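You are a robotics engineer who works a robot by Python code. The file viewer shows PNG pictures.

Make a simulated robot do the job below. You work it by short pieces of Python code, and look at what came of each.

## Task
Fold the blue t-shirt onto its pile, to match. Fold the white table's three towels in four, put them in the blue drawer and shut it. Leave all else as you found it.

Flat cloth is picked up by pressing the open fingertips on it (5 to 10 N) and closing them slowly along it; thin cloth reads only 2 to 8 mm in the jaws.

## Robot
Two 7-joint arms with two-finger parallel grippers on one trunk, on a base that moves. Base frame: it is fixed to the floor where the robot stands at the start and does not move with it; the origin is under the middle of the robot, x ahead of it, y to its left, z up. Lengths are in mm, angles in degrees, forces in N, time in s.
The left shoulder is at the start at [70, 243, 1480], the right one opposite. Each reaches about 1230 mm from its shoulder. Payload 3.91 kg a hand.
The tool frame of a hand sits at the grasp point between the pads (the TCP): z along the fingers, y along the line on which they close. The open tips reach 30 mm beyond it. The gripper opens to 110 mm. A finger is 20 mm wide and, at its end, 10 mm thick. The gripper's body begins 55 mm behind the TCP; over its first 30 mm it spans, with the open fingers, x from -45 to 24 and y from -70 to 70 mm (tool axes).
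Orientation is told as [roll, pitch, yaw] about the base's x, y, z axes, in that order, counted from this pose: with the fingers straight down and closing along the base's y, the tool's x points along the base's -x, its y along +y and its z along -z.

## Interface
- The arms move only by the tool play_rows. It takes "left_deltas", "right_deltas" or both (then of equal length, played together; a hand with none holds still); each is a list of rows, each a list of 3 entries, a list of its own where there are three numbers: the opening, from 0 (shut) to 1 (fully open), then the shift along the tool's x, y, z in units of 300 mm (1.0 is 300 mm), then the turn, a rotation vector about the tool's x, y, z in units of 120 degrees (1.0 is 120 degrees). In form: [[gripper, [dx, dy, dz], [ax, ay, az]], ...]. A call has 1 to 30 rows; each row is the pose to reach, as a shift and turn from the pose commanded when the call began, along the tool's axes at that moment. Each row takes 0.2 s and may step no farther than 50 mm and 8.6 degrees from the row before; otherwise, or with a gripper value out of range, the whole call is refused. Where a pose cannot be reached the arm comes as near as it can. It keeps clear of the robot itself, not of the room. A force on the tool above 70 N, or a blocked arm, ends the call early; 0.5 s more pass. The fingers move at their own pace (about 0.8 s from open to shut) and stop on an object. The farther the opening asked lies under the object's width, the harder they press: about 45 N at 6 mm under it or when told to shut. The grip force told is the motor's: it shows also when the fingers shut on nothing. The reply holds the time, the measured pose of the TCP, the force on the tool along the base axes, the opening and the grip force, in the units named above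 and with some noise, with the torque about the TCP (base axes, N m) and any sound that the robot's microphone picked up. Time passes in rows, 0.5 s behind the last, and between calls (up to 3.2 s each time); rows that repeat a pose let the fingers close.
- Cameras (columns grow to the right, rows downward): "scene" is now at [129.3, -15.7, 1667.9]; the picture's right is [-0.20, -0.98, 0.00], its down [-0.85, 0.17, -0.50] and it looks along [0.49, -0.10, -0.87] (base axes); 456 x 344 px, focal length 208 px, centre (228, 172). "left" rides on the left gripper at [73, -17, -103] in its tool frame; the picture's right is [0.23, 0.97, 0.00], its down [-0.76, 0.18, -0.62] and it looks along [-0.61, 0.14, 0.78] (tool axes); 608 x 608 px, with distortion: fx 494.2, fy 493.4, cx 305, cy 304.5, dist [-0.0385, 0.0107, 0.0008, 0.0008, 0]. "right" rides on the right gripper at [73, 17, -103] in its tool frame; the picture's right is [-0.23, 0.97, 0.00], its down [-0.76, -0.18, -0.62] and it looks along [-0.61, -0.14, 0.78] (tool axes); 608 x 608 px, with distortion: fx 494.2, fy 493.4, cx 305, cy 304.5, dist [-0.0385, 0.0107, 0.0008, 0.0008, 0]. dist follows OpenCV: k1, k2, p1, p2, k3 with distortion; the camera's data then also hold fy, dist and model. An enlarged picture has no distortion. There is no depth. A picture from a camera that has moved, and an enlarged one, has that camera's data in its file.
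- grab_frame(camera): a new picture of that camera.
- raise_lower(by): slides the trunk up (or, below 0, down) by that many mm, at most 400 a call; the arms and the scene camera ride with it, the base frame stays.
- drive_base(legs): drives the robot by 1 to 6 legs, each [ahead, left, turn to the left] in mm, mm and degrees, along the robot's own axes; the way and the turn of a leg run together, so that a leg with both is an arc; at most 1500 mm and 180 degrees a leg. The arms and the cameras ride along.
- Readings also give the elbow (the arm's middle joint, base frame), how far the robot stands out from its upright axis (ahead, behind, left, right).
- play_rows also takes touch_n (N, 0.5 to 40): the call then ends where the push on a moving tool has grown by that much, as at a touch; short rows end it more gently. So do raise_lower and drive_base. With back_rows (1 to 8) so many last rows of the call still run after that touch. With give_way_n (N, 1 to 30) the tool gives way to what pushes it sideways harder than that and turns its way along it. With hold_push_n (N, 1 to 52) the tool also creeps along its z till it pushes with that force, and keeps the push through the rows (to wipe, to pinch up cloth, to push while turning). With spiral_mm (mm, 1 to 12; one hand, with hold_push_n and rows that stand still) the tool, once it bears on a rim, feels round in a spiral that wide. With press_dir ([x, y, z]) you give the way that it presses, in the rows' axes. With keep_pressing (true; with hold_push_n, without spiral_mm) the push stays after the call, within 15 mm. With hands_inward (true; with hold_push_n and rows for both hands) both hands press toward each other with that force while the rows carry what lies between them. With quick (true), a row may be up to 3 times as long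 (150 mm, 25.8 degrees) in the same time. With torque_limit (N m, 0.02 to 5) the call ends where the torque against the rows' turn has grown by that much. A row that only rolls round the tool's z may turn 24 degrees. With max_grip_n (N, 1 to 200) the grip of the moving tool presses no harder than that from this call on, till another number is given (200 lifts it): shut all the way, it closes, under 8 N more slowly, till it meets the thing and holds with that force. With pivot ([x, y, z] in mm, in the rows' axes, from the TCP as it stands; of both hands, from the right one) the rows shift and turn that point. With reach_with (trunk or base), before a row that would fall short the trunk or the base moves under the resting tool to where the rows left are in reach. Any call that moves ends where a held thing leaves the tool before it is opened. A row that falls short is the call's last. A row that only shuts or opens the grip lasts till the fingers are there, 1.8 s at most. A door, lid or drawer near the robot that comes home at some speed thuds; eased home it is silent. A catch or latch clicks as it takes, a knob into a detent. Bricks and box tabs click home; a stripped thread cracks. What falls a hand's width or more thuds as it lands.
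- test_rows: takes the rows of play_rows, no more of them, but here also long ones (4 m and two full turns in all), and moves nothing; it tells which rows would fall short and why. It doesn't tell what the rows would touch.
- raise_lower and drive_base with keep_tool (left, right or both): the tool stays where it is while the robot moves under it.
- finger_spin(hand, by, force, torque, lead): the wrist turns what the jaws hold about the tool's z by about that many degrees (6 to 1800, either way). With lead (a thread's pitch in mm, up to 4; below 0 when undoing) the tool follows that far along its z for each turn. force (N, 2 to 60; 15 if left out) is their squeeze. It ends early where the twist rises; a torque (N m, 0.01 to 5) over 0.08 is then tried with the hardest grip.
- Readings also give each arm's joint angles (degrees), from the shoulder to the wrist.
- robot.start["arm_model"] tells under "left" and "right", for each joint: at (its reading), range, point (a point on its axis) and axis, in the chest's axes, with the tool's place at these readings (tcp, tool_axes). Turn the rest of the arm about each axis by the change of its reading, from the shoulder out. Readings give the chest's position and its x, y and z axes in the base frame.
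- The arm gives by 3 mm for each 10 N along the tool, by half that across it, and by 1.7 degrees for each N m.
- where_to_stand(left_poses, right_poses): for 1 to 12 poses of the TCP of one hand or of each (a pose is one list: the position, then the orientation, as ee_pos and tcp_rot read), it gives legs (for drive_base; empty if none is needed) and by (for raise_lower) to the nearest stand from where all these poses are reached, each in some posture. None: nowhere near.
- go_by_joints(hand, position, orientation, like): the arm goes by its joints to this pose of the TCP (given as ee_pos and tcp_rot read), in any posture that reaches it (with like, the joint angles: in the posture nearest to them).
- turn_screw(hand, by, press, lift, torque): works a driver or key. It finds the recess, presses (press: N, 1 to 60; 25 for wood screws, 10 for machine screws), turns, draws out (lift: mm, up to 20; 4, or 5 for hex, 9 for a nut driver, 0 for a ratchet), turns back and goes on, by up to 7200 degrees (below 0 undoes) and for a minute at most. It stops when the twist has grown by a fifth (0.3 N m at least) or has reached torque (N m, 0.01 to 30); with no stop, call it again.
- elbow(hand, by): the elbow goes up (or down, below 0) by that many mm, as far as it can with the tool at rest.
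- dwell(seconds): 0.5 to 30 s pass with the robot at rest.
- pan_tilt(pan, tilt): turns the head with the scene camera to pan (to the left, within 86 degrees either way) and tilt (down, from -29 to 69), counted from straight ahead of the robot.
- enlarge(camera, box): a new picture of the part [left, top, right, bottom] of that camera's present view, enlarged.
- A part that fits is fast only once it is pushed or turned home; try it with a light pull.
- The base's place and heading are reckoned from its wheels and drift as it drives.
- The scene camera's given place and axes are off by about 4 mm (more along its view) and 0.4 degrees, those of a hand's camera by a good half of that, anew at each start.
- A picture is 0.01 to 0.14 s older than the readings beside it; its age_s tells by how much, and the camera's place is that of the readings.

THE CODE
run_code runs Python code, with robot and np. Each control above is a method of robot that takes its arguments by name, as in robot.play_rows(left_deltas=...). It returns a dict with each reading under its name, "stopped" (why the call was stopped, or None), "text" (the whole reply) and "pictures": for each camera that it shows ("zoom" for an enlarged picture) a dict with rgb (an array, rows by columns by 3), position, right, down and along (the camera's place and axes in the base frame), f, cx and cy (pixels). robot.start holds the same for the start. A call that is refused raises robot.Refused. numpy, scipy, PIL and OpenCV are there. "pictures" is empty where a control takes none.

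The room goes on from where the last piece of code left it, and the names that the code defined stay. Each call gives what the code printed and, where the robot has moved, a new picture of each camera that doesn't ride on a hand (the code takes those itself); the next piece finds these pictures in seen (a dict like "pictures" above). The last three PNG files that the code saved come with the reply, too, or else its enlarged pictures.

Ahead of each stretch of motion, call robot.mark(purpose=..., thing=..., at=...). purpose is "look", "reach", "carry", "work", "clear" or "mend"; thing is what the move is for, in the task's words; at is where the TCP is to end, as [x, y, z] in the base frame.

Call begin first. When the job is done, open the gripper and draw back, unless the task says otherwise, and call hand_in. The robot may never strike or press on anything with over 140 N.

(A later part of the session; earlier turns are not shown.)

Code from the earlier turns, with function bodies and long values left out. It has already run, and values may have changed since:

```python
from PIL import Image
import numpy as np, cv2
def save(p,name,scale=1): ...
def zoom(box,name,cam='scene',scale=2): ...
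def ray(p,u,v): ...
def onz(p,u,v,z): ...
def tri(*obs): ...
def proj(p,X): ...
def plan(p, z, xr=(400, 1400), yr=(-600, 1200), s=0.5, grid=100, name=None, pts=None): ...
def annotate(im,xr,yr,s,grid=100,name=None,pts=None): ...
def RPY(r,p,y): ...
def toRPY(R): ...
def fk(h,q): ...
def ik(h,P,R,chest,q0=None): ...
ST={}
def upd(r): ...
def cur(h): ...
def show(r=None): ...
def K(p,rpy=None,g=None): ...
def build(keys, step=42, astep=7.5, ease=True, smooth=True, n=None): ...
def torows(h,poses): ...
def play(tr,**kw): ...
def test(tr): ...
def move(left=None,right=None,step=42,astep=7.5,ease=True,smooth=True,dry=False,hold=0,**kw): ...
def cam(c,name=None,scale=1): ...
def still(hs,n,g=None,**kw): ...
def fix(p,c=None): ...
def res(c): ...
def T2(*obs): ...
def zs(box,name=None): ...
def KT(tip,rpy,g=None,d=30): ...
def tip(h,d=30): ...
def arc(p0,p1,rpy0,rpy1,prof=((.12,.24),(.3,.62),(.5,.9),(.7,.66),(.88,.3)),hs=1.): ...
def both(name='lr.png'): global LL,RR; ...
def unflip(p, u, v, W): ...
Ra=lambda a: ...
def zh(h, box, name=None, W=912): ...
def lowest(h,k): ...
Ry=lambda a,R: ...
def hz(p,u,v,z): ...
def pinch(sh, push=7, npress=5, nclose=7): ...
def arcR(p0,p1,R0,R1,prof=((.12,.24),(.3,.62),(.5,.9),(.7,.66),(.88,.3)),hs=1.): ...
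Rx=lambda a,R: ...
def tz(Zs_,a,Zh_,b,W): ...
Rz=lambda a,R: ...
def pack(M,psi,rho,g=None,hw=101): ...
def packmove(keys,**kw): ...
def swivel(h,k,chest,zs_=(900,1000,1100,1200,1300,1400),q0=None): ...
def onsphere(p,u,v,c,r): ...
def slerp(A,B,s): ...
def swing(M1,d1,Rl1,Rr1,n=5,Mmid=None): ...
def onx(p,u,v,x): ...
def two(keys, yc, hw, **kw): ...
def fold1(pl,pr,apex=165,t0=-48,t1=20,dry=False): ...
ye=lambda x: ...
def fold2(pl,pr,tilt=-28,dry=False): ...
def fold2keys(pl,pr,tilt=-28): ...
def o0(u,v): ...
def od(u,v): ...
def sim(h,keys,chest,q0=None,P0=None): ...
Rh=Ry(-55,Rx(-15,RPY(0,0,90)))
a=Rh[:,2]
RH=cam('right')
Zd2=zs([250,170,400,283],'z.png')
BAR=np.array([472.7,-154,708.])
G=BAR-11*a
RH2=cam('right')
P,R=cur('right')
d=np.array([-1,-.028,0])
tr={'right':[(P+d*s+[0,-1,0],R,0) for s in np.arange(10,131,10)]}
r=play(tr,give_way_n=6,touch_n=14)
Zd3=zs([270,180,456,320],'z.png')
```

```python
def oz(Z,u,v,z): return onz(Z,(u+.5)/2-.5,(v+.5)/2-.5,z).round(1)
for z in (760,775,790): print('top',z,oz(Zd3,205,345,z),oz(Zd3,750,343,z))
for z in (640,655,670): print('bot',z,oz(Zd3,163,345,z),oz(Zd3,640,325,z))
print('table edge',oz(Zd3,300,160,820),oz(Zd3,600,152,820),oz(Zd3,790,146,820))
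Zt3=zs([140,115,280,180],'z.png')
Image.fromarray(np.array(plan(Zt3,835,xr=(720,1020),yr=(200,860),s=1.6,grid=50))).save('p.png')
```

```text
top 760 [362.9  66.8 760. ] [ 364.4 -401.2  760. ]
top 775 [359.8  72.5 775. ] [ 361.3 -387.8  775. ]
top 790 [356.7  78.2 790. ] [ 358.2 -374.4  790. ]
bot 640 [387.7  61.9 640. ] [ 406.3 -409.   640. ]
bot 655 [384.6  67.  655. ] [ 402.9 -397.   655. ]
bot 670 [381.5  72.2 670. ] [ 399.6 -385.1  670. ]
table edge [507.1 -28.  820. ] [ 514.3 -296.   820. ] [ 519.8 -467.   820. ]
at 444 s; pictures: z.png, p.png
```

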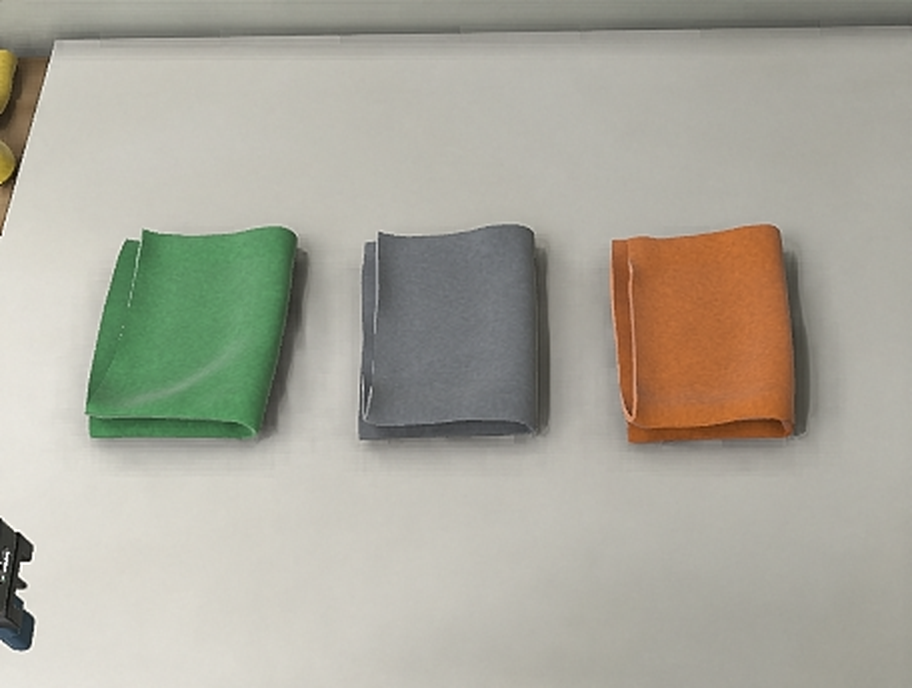

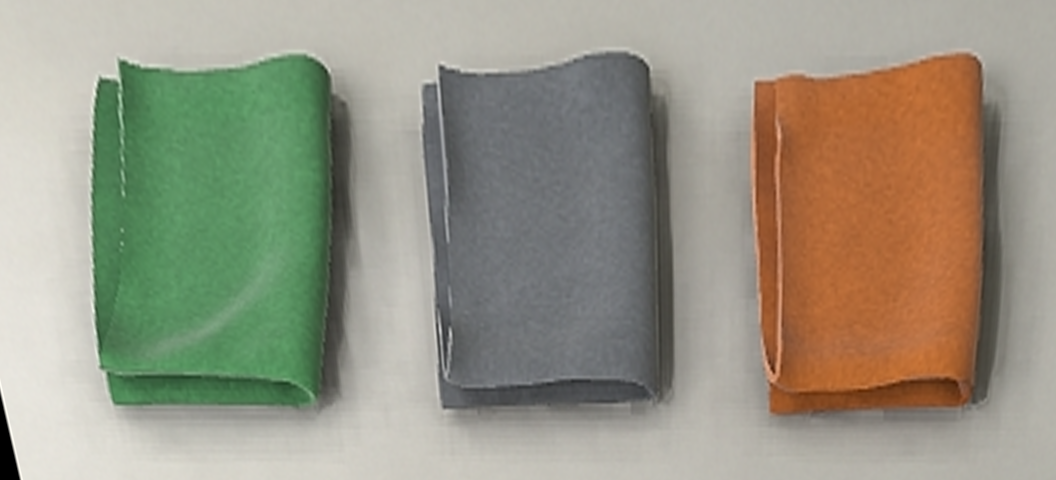

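```python
HP,HR=cur('right');print(HP)
robot.mark(purpose='clear',thing='blue drawer',at=(HP-50*a).round().tolist())
still(['right'],0,g=[.15,.32])
Rp=Rx(11,RPY(0,0,0))
ks=[K(HP-48*a,Rh,.36),K([115,-125,880],slerp(Rh,Rp,.2),.4),K([430,0,975],slerp(Rh,Rp,.62),.45),KT([800,235,925],slerp(Rh,Rp,.97),.48),KT([868,265,885],Rp,.48)]
t=move(right=ks,dry=True)
sim('right',ks,np.array(ST['chest position']))
robot.mark(purpose='reach',thing='orange towel',at=[868,260,915])
if 'every row' in t['text']:
    move(right=ks)
RR=cam('right');Image.fromarray(RR['rgb'][::-1,::-1]).resize((912,912)).save('a.png')
Zd4=zs([270,180,456,320],'z.png')
```

```text
[ 136.1 -156.6  713.8]
left [521.0, 759.4, 1009.9] [0.0, -9.8, -0.1] F [0.1, 0.3, -0.5] w 32.2 g 0.1 elb [288.0, 1169.0, 1410.0] q [71.6, 73.9, -111.1, 134.4, 46.9, -64.0, 72.4]
right [137.2, -156.9, 713.4] [-56.1, 8.9, 78.4] F [-0.2, 1.0, -0.5] w 35.0 g 0.1 elb [54.0, -321.0, 1267.0] q [-18.2, 69.7, -81.6, 99.2, -67.3, -75.8, 53.2]
  > right joints allow a turn about the tool's z of: [120.0, -230.0]
  > robot x, y, heading: [47.5, 415.7, 0.3]
27 rows: every row is in reach
    [ 119. -152.  722.] q [-19.  70. -82. 100. -67. -77.  53.] elb [  47. -321. 1270.] 0.0
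    [ 113. -127.  874.] q [-22.  85. -82. 125. -55. -78.  59.] elb [  87. -361. 1402.] 0.0
    [240. -74. 947.] q [-12.  93. -72. 141. -22. -67.  56.] elb [ 123. -367. 1471.] 0.0
    [394. -16. 974.] q [ 19.  86. -75. 140.  19. -67.  44.] elb [ 148. -362. 1414.] 0.0
    [539.  63. 974.] q [ 31.  70. -67. 129.  43. -76.  41.] elb [ 239. -321. 1299.] 0.0
    [677. 157. 967.] q [ 38.  53. -64. 113.  54. -81.  43.] elb [ 347. -235. 1214.] 0.0
    [819. 239. 948.] q [ 44.  37. -61.  91.  62. -81.  43.] elb [ 443. -123. 1170.] 0.0
    [868. 259. 914.] q [ 46.  31. -61.  80.  62. -79.  39.] elb [ 471.  -76. 1159.] 0.0
left [521.1, 761.0, 1009.4] [-0.1, -9.8, -0.1] F [0.2, 0.3, -0.2] w 32.2 g 0.1 elb [285.0, 1170.0, 1410.0] q [71.6, 74.3, -111.2, 135.2, 46.3, -64.3, 72.8]
right [867.3, 256.0, 915.4] [11.1, 0.2, -0.4] F [0.1, 0.5, 0.2] w 53.0 g 0.0 elb [439.0, -55.0, 1107.0] q [37.8, 27.9, -47.2, 82.8, 53.5, -86.4, 36.2]
  > right joints allow a turn about the tool's z of: [170.0, -210.0]
  > robot x, y, heading: [47.5, 415.8, 0.3]
at 453 s; pictures: scene, a.png, z.png
```

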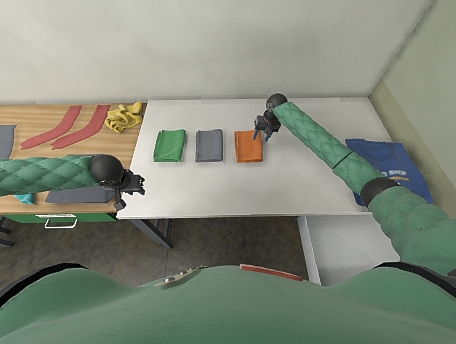

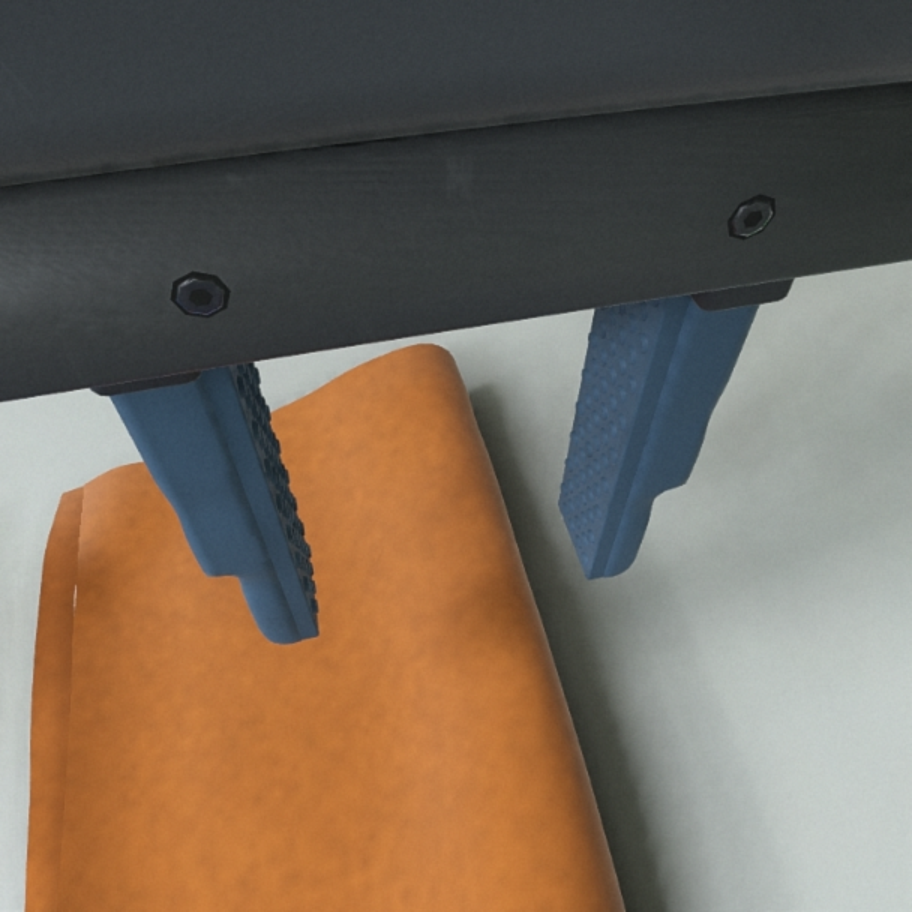

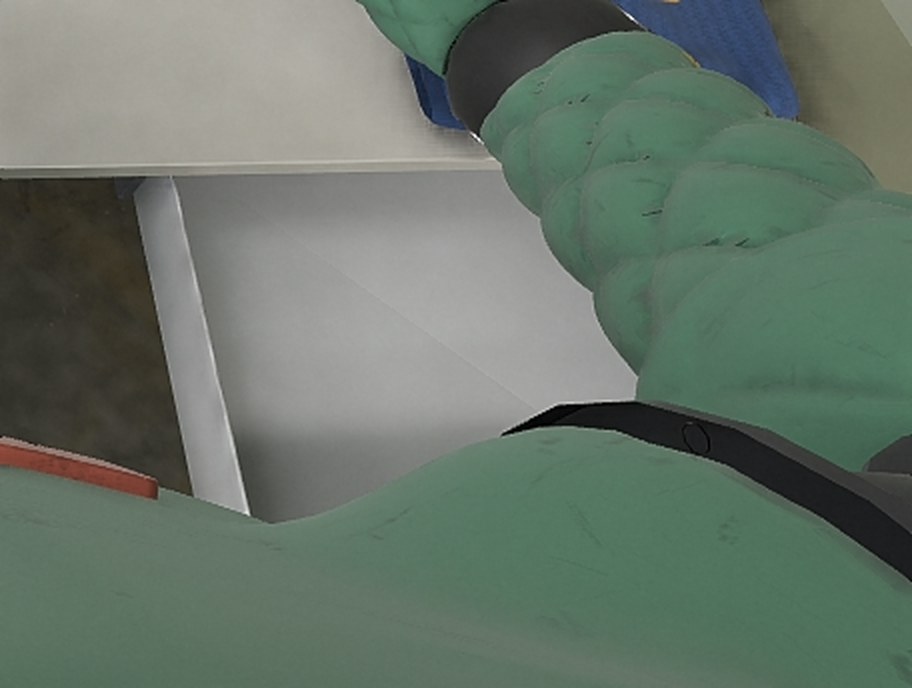

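```python
for uv in ((462,370),(520,560),(570,710),(624,905)):
    print(uv,[hz(RR,uv[0]/1.5,uv[1]/1.5,z) for z in(835,842)])
print('far corners',hz(RR,65/1.5,492/1.5,830),hz(RR,425/1.5,345/1.5,855), 'open edge',hz(RR,30/1.5,800/1.5,832))
print(tip('right'))
```

```text
(462, 370) [array([967.4, 244.3, 835. ]), array([960.8, 244.7, 842. ])]
(520, 560) [array([891.9, 246.5, 835. ]), array([888.2, 246.8, 842. ])]
(570, 710) [array([848.5, 246.7, 835. ]), array([846.4, 246.9, 842. ])]
(624, 905) [array([806.1, 249.1, 835. ]), array([805.6, 249.2, 842. ])]
far corners [973.5 391.3 830. ] [963.7 253.8 855. ] open edge [867.7 391.4 832. ]
[867.23756336 261.77623564 885.96139943]
at 453 s; pictures: none, as the robot has not moved
```

```python
def scoop(x,y0,name,push=7,T=11.5,yaw=0):
    w0=53.;R0=RPY(0,0,yaw)
    def pose(I,w):
        th=min(np.degrees(np.arcsin(T/(w+10))),27);R=Rx(th,R0)
        return KT(I-R[:,1]*w/2,R,None)[:2]
    I=np.array([x,y0+43,820+T+4.])
    P,R=pose(I,w0)
    robot.mark(purpose='reach',thing=name,at=P.round().tolist())
    move(right=[(P,R,w0/110)],step=22)
    rows=[(P,R,w0/110)]*4
    ws=np.linspace(w0,12,9)
    for i in range(1,9):
        # the fingers lag the arm by about half a row
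        rows.append((*pose(I,ws[i]+2),ws[i]/110 if i<8 else 0.06))
    rows+=[(*pose(I,12),0)]*2
    robot.mark(purpose='work',thing=name,at=rows[-1][0].round().tolist())
    r=play({'right':rows},hold_push_n=push);show(r);print(tip('right'))
def rh(name='a.png'):
    global RR
    RR=cam('right');Image.fromarray(RR['rgb'][::-1,::-1]).resize((912,912)).save(name)
scoop(868,246.7,'orange towel')
rh();Z=zs([205,105,305,180],'z.png')
```

```text
left [521.1, 760.9, 1009.4] [-0.1, -9.8, -0.1] F [0.2, 0.1, -0.2] w 32.2 g 0.0 elb [285.0, 1170.0, 1410.0] q [71.5, 74.2, -111.2, 135.1, 46.3, -64.3, 72.9]
right [868.0, 257.5, 860.9] [10.6, -0.2, 0.2] F [-0.5, 0.2, 1.0] w 53.0 g 0.2 elb [435.0, -42.0, 1097.0] q [36.7, 26.4, -49.1, 77.9, 51.9, -81.7, 33.6]
  > right joints allow a turn about the tool's z of: [170.0, -210.0]
  > robot x, y, heading: [47.5, 415.7, 0.3]
left [521.0, 761.0, 1009.4] [-0.1, -9.8, -0.1] F [0.1, 0.3, -0.2] w 32.2 g 0.0 elb [285.0, 1170.0, 1410.0] q [71.6, 74.2, -111.2, 135.0, 46.4, -64.2, 72.8]
right [868.1, 270.8, 856.7] [26.9, 0.1, -0.2] F [-1.1, -1.1, 6.1] w 10.4 g 43.8 elb [413.0, -37.0, 1077.0] q [33.0, 25.5, -42.3, 75.7, 63.4, -75.4, 25.4]
  > right joints allow a turn about the tool's z of: [170.0, -200.0]
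  > robot x, y, heading: [47.5, 415.7, 0.3]
[868.10068465 284.37312158 829.94611486]
at 458 s; pictures: scene, a.png, z.png
```

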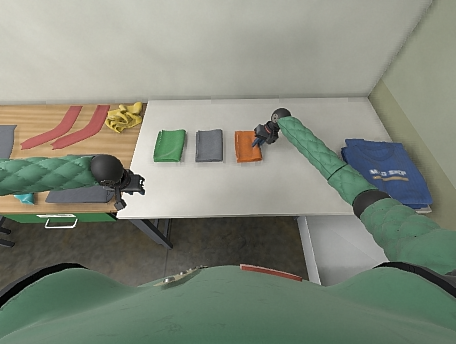

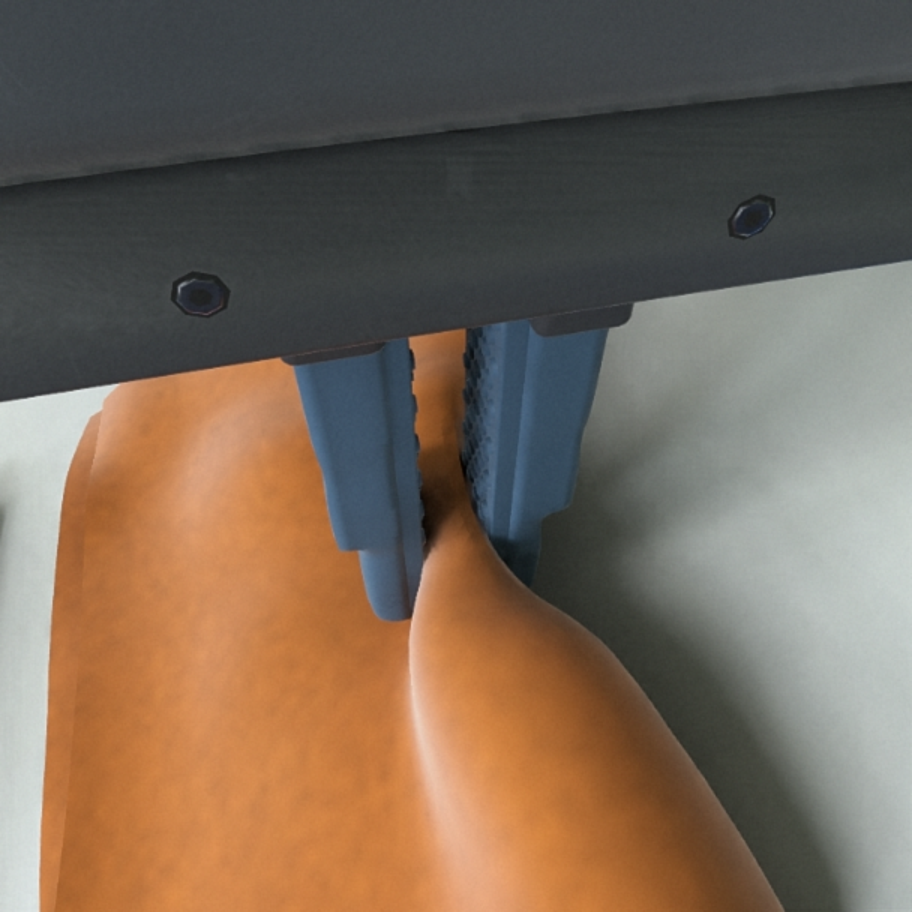

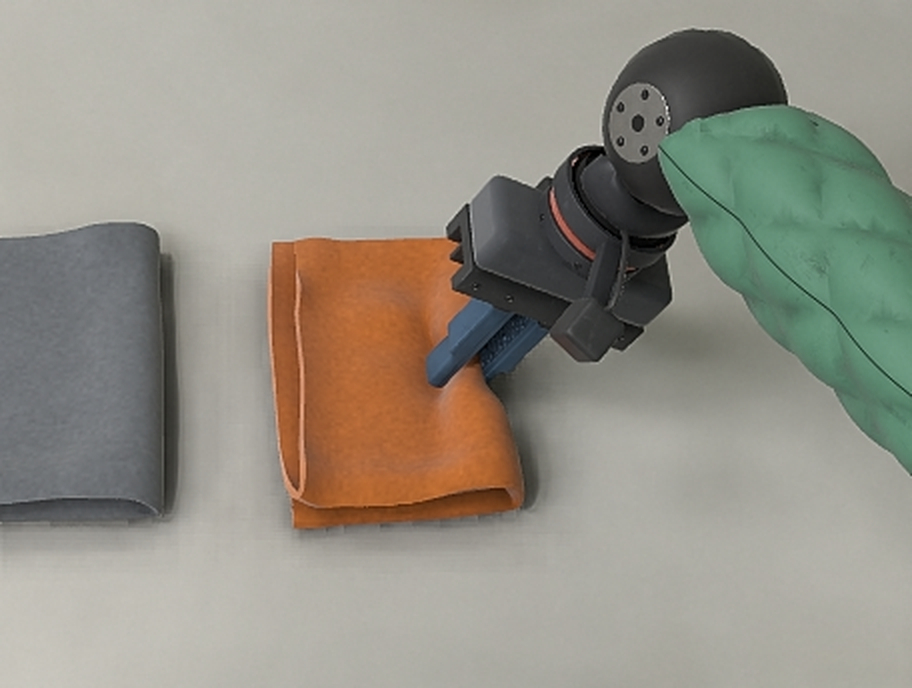

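```python
robot.mark(purpose='carry',thing='orange towel',at=[800,240,1040])
move(right=[KT([866,292,880],Rx(20,RPY(0,0,0))),KT([850,290,965],Rx(10,RPY(0,0,0))),KT([800,245,1010],Rx(5,RPY(0,0,0)))],step=30)
rh();Z=zs([205,105,325,195],'z.png')
```

```text
left [521.1, 761.1, 1009.4] [-0.1, -9.8, -0.1] F [0.4, 0.2, -0.5] w 32.2 g 0.0 elb [284.0, 1170.0, 1411.0] q [71.5, 74.3, -111.2, 135.0, 46.4, -64.1, 72.7]
right [799.3, 242.7, 1037.3] [5.4, -0.2, 0.3] F [0.5, 0.4, -0.5] w 9.5 g 39.6 elb [429.0, -111.0, 1139.0] q [39.1, 34.6, -46.9, 101.4, 54.9, -99.1, 46.5]
  > right joints allow a turn about the tool's z of: [140.0, -230.0]
  > robot x, y, heading: [47.5, 415.8, 0.3]
at 460 s; pictures: scene, a.png, z.png
```

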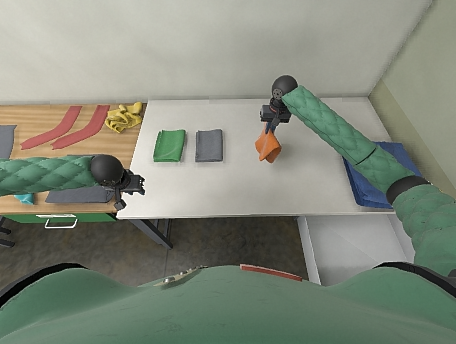

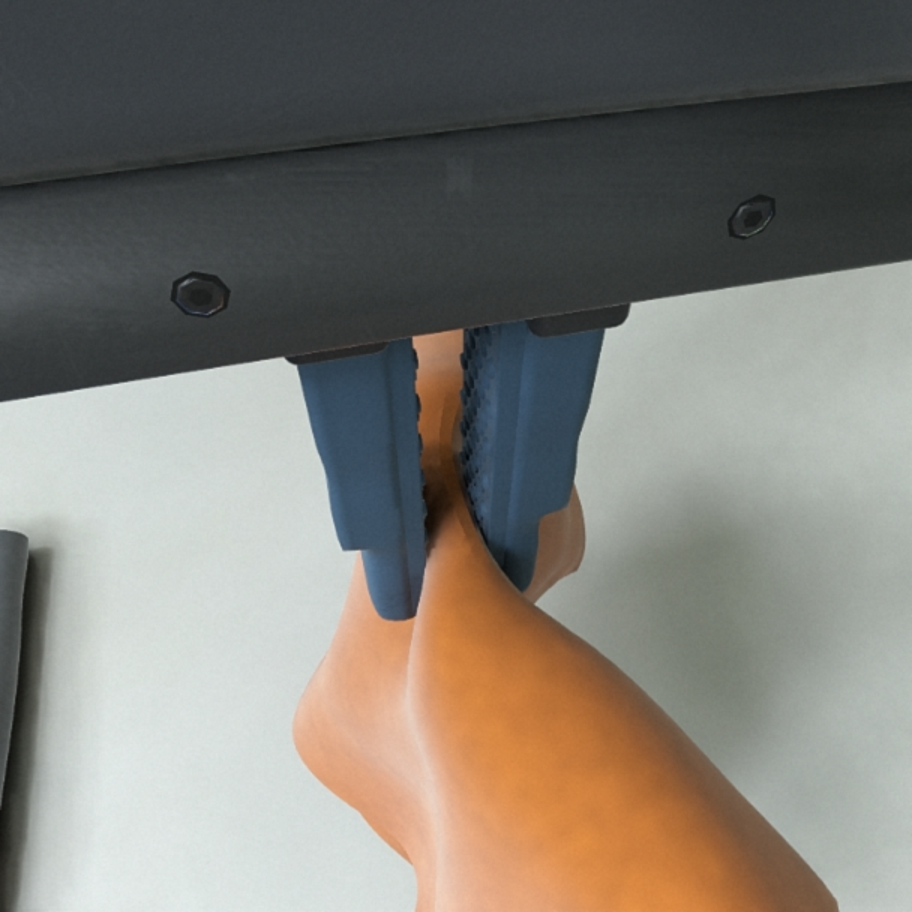

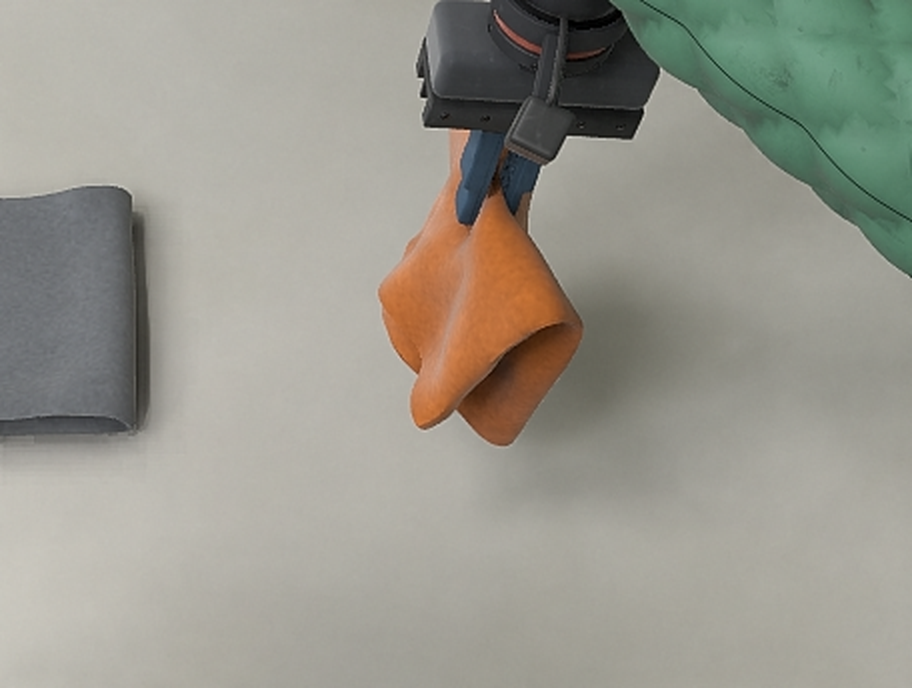

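```python
RX=lambda t:Rx(t,RPY(0,0,0))
robot.mark(purpose='carry',thing='orange towel',at=[355,-130,900])
ks=[KT([560,60,1005],RX(18)),KT([385,-70,965],RX(32)),KT([355,-115,875],RX(40))]
t=move(right=ks,step=34,dry=True)
if 'every row' in t['text']: move(right=ks,step=34)
print(ST['stands out'])
rh();Zd5=zs([270,180,456,320],'z.png')
```

```text
20 rows: every row is in reach
left [521.1, 758.7, 1010.1] [0.1, -9.8, -0.1] F [0.2, 0.1, -0.5] w 32.2 g 0.0 elb [286.0, 1169.0, 1410.0] q [71.6, 74.1, -111.2, 134.6, 46.7, -64.0, 72.5]
right [353.4, -134.8, 901.1] [39.7, 0.2, -0.1] F [-0.3, 0.1, -1.1] w 9.6 g 40.8 elb [137.0, -368.0, 1489.0] q [-2.6, 94.5, -61.1, 111.2, 142.8, -31.4, -37.8]
  > right joints allow a turn about the tool's z of: [220.0, -130.0]
  > robot x, y, heading: [47.5, 415.7, 0.3]
[510.0, 270.0, 840.0, 860.0]
at 466 s; pictures: scene, a.png, z.png
```

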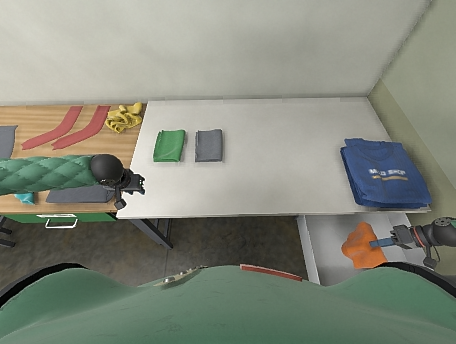

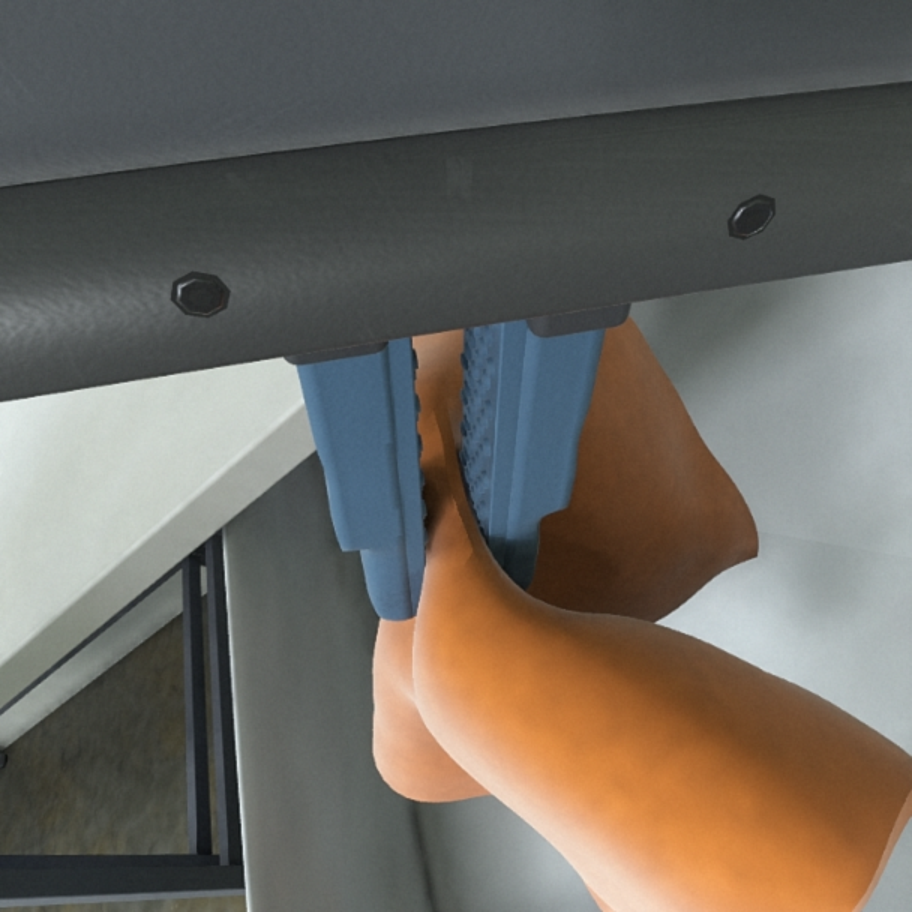

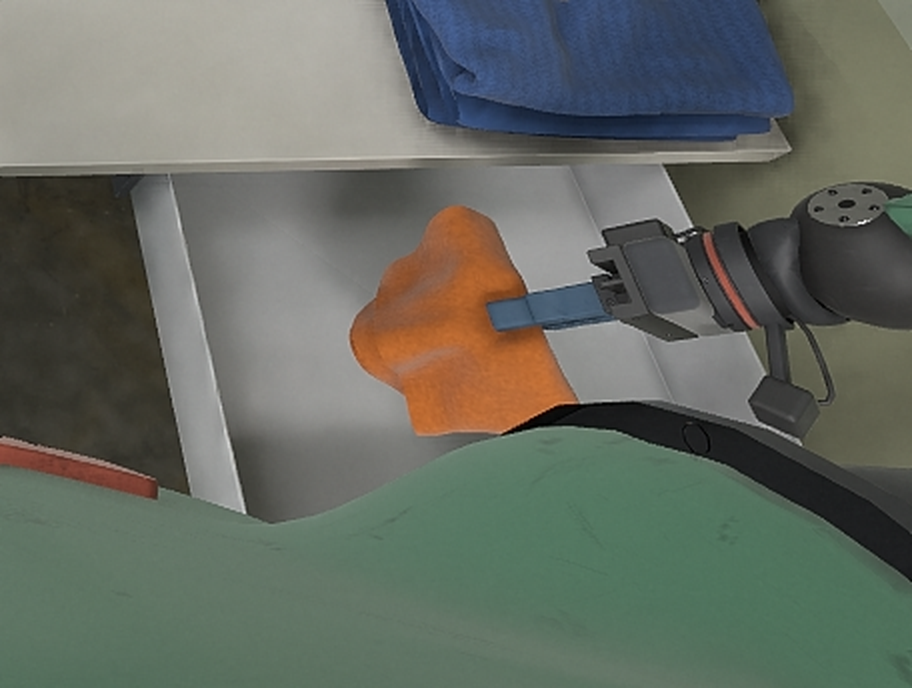

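```python
def rayh(u,v): return ray(*unflip(RR,u,v,912))
def rays(Z,u,v): return ray(Z,(u+.5)/2-.5,(v+.5)/2-.5)
def planeof(r1,r2): n=np.cross(r1[1],r2[1]);return r1[0],n/np.linalg.norm(n)
def hit(r,pl): return (r[0]+r[1]*((pl[0]-r[0])@pl[1])/(r[1]@pl[1])).round(1)
pl=planeof(rays(Zd5,173,180),rays(Zd5,245,512))
print('left wall top',hit(rayh(222,530),pl),hit(rayh(245,890),pl))
for y in (68,72,76): print('floor',y,hit(rayh(432,905),(np.array([0,y,0.]),np.array([0,1.,0]))))
print('table edge',[hz(RR,u/1.5,v/1.5,820) for u,v in((300,402),(0,665))])
for z in(740,760,780): print('far corner',hz(RR,757/1.5,557/1.5,z))
Zk=zs([325,210,405,275],'z.png')
```

```text
left wall top [510.2  74.3 784.9] [340.4  72.5 784.9]
floor 68 [328.4  68.  682. ]
floor 72 [329.2  72.  677.1]
floor 76 [329.9  76.  672.3]
table edge [array([504.1, -26.1, 820. ]), array([497.9, 230.7, 820. ])]
far corner [ 381.2 -147.9  740. ]
far corner [ 373.2 -151.   760. ]
far corner [ 365.1 -154.1  780. ]
at 468 s; pictures: z.png
```

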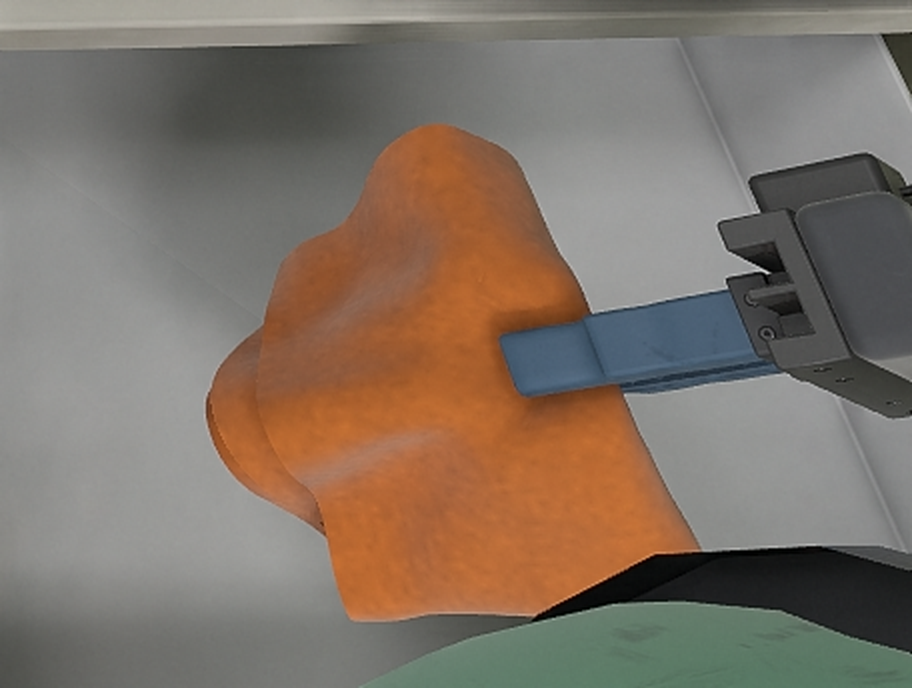

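```python
robot.mark(purpose='carry',thing='orange towel',at=[355,5,738])
ks=[KT([355,-150,835],RX(24)),KT([355,-128,795],RX(12)),KT([355,-55,762],RX(-4))]
t=move(right=ks,step=20,astep=6,dry=True)
if 'every row' in t['text']: move(right=ks,step=20,astep=6)
print(ST['stands out'])
rh();Zk=zs([295,205,405,288],'z.png')
```

```text
11 rows: every row is in reach
left [521.1, 759.4, 1009.9] [0.0, -9.8, -0.1] F [0.2, 0.2, -0.5] w 32.2 g 0.1 elb [287.0, 1169.0, 1410.0] q [71.6, 74.1, -111.1, 134.6, 46.7, -64.0, 72.5]
right [355.8, -51.3, 792.5] [-3.9, 0.0, 0.0] F [0.0, 0.3, 0.2] w 9.4 g 38.7 elb [122.0, -341.0, 1310.0] q [-6.0, 75.1, -54.6, 119.8, 33.4, -55.9, 57.9]
  > right joints allow a turn about the tool's z of: [190.0, -240.0]
  > robot x, y, heading: [47.5, 415.7, 0.3]
[510.0, 270.0, 840.0, 850.0]
at 471 s; pictures: scene, a.png, z.png
```

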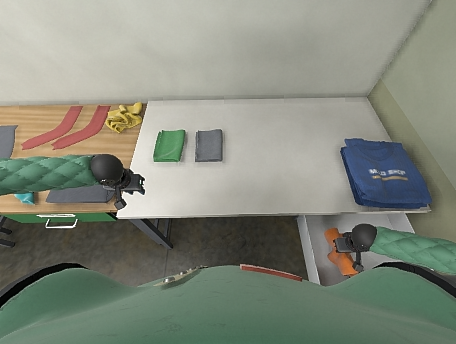

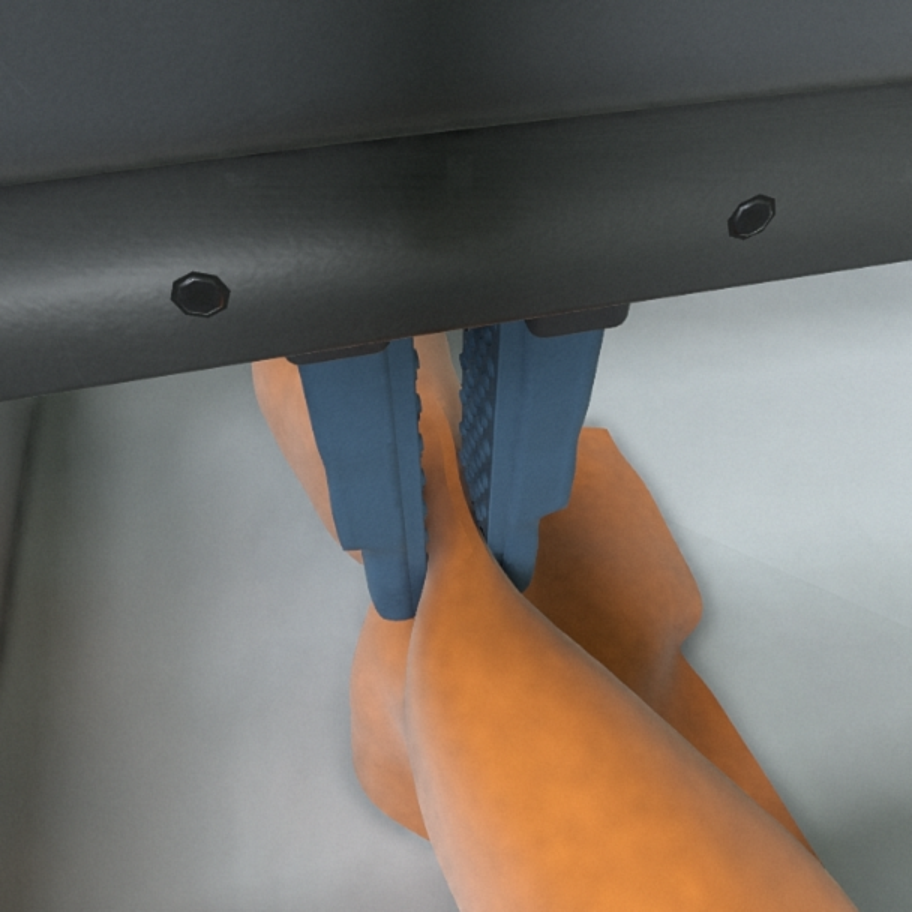

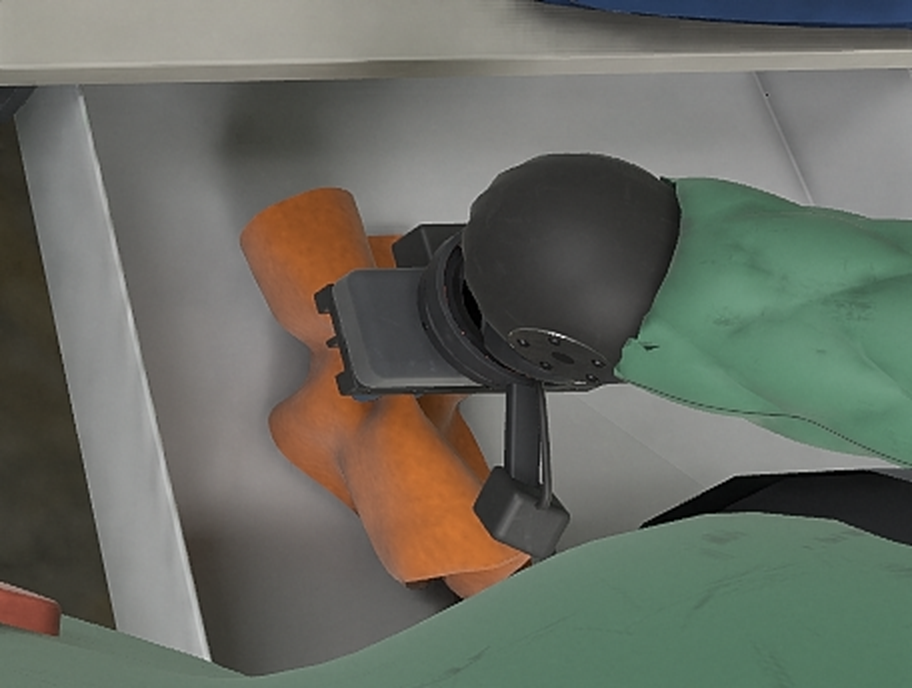

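```python
print([hz(RR,u/1.5,v/1.5,z) for u,v,z in((352,720,690),(385,815,680),(682,655,682),(607,430,682),(702,605,682))])
ks=[KT([355,-10,764],RX(-14)),KT([355,30,752],RX(-18))]
move(right=ks,step=20,astep=6)
rh();Zk=zs([285,205,395,288],'z.png')
```

```text
[array([355.6, -29.5, 690. ]), array([332. , -34.5, 680. ]), array([ 357.6, -132.4,  682. ]), array([ 450.6, -142.3,  682. ]), array([ 372.5, -146.4,  682. ])]
left [521.0, 760.3, 1009.6] [0.0, -9.8, -0.1] F [0.2, 0.1, -0.6] w 32.2 g 0.1 elb [287.0, 1169.0, 1410.0] q [71.6, 74.1, -111.1, 134.6, 46.7, -64.0, 72.5]
right [354.3, 39.0, 779.5] [-18.0, 0.0, 0.1] F [0.2, 0.3, 0.1] w 9.2 g 38.4 elb [123.0, -285.0, 1192.0] q [-3.2, 61.2, -57.3, 121.7, 18.8, -82.3, 63.8]
  > right joints allow a turn about the tool's z of: [180.0, -270.0]
  > robot x, y, heading: [47.5, 415.8, 0.3]
at 473 s; pictures: scene, a.png, z.png
```

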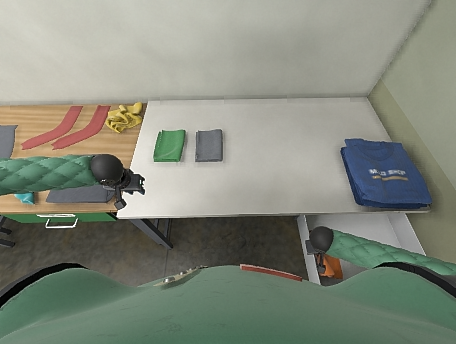

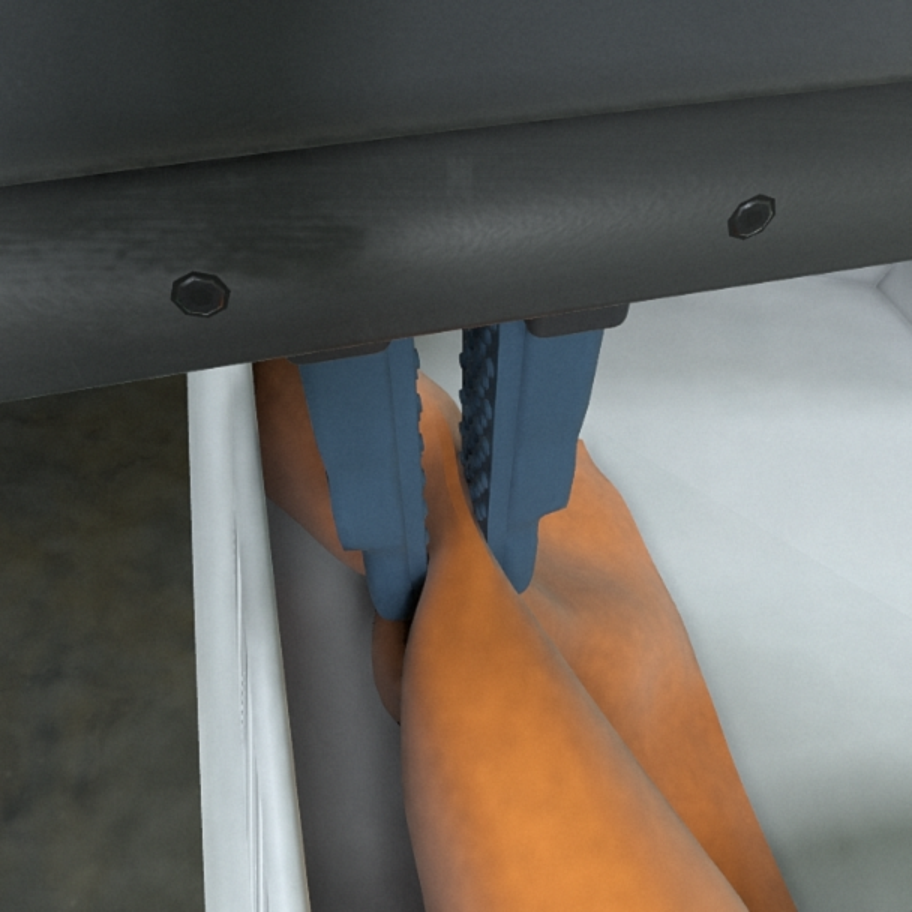

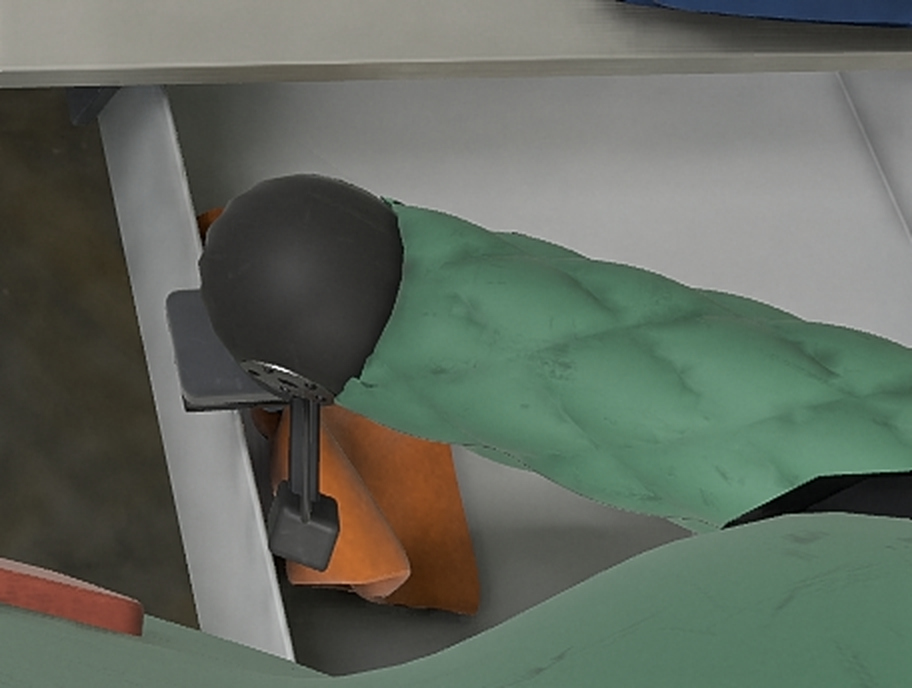

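```python
zh('right',[160,330,400,570],'a.png')
Zk=zs([305,245,355,285],'z.png')
print([hz(RR,u/1.5,v/1.5,z) for u,v,z in((582,440,682),(690,630,682),(795,905,682),(375,670,690),(398,722,680))])
print([oz(Zk,u,v,z) for u,v,z in ((450,450,682),)])
```

```text
[array([455.1, -73.1, 682. ]), array([369.2, -83. , 682. ]), array([286.2, -76.3, 682. ]), array([361.4,  31. , 690. ]), array([350.4,  24. , 680. ])]
[array([292.3, -21.4, 682. ])]
at 473 s; pictures: a.png, z.png
```

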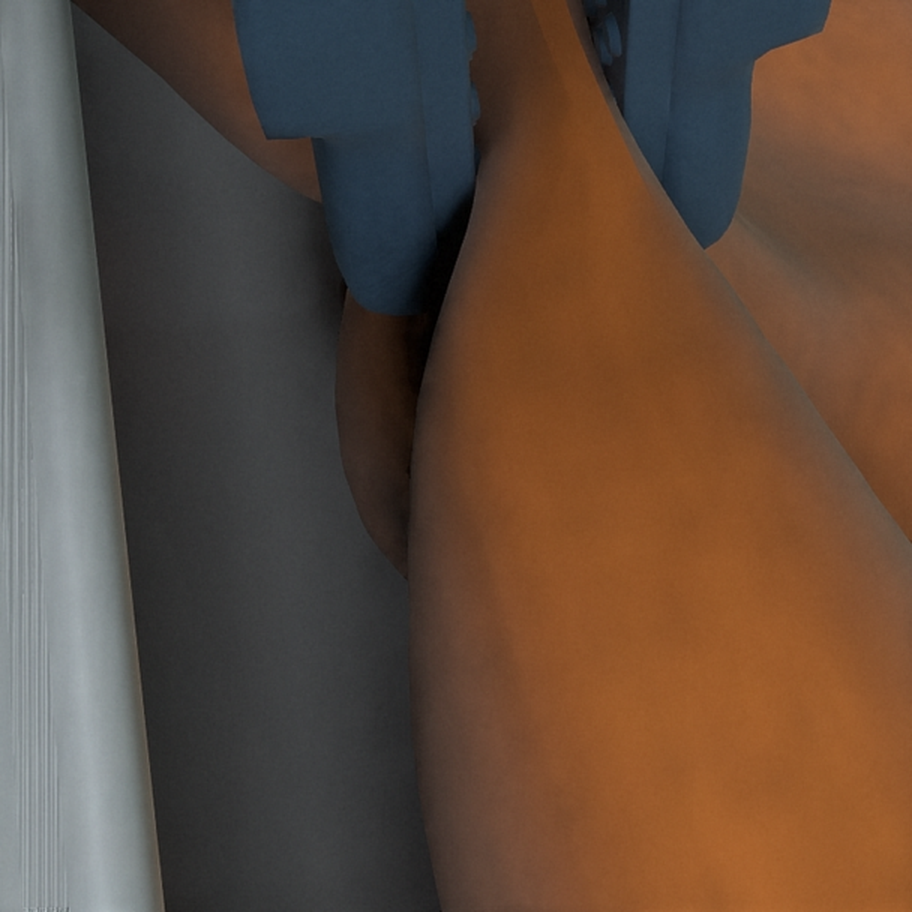

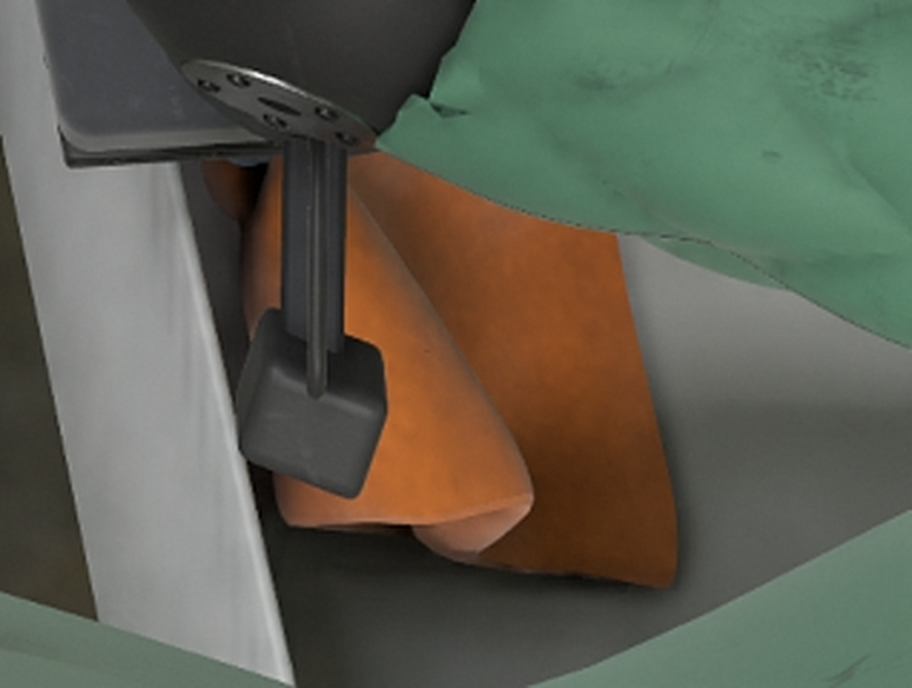

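```python
move(right=[KT([355,26,726],RX(-10))],step=12,astep=4)
rh('b.png')
robot.mark(purpose='clear',thing='orange towel',at=[400,60,930])
move(right=[KT([355,22,726],RX(-9),.22)],hold=1)
ks=[KT([355,27,765],RX(-6),.24),KT([365,30,850],RX(0),.3),KT([430,110,925],RX(6),.4)]
move(right=ks,step=30)
rh();Zk=zs([285,205,395,288],'z.png')
```

```text
left [521.1, 760.2, 1009.6] [0.0, -9.8, -0.1] F [0.3, 0.2, -0.4] w 32.2 g 0.1 elb [287.0, 1169.0, 1410.0] q [71.6, 74.1, -111.1, 134.6, 46.7, -64.0, 72.5]
right [355.8, 30.2, 755.8] [-10.3, 0.0, 0.0] F [0.3, 0.1, 0.1] w 9.2 g 38.3 elb [118.0, -294.0, 1206.0] q [-4.5, 62.9, -56.1, 118.8, 23.2, -71.1, 61.6]
  > right joints allow a turn about the tool's z of: [180.0, -270.0]
  > robot x, y, heading: [47.5, 415.7, 0.3]
left [521.0, 760.0, 1009.7] [0.0, -9.8, -0.1] F [0.3, 0.1, -0.5] w 32.2 g 0.2 elb [287.0, 1169.0, 1410.0] q [71.6, 74.1, -111.1, 134.6, 46.7, -64.0, 72.5]
right [354.9, 27.2, 755.8] [-8.8, 0.1, 0.0] F [0.2, 0.3, 0.3] w 24.2 g 0.0 elb [117.0, -297.0, 1212.0] q [-4.8, 63.7, -55.8, 118.8, 24.4, -69.0, 61.1]
  > right joints allow a turn about the tool's z of: [180.0, -270.0]
  > robot x, y, heading: [47.5, 415.7, 0.3]
left [521.1, 760.1, 1009.6] [0.0, -9.8, -0.1] F [0.3, 0.2, -0.5] w 32.2 g 0.1 elb [286.0, 1169.0, 1410.0] q [71.6, 74.1, -111.2, 134.7, 46.6, -64.0, 72.5]
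right [429.7, 107.1, 954.7] [6.0, 0.0, -0.1] F [-0.1, 0.3, 0.4] w 43.2 g 0.1 elb [159.0, -321.0, 1263.0] q [4.0, 69.0, -46.8, 135.9, 47.3, -74.2, 59.5]
  > right joints allow a turn about the tool's z of: [170.0, -240.0]
  > robot x, y, heading: [47.5, 415.7, 0.3]
at 477 s; pictures: scene, b.png, a.png, z.png
```

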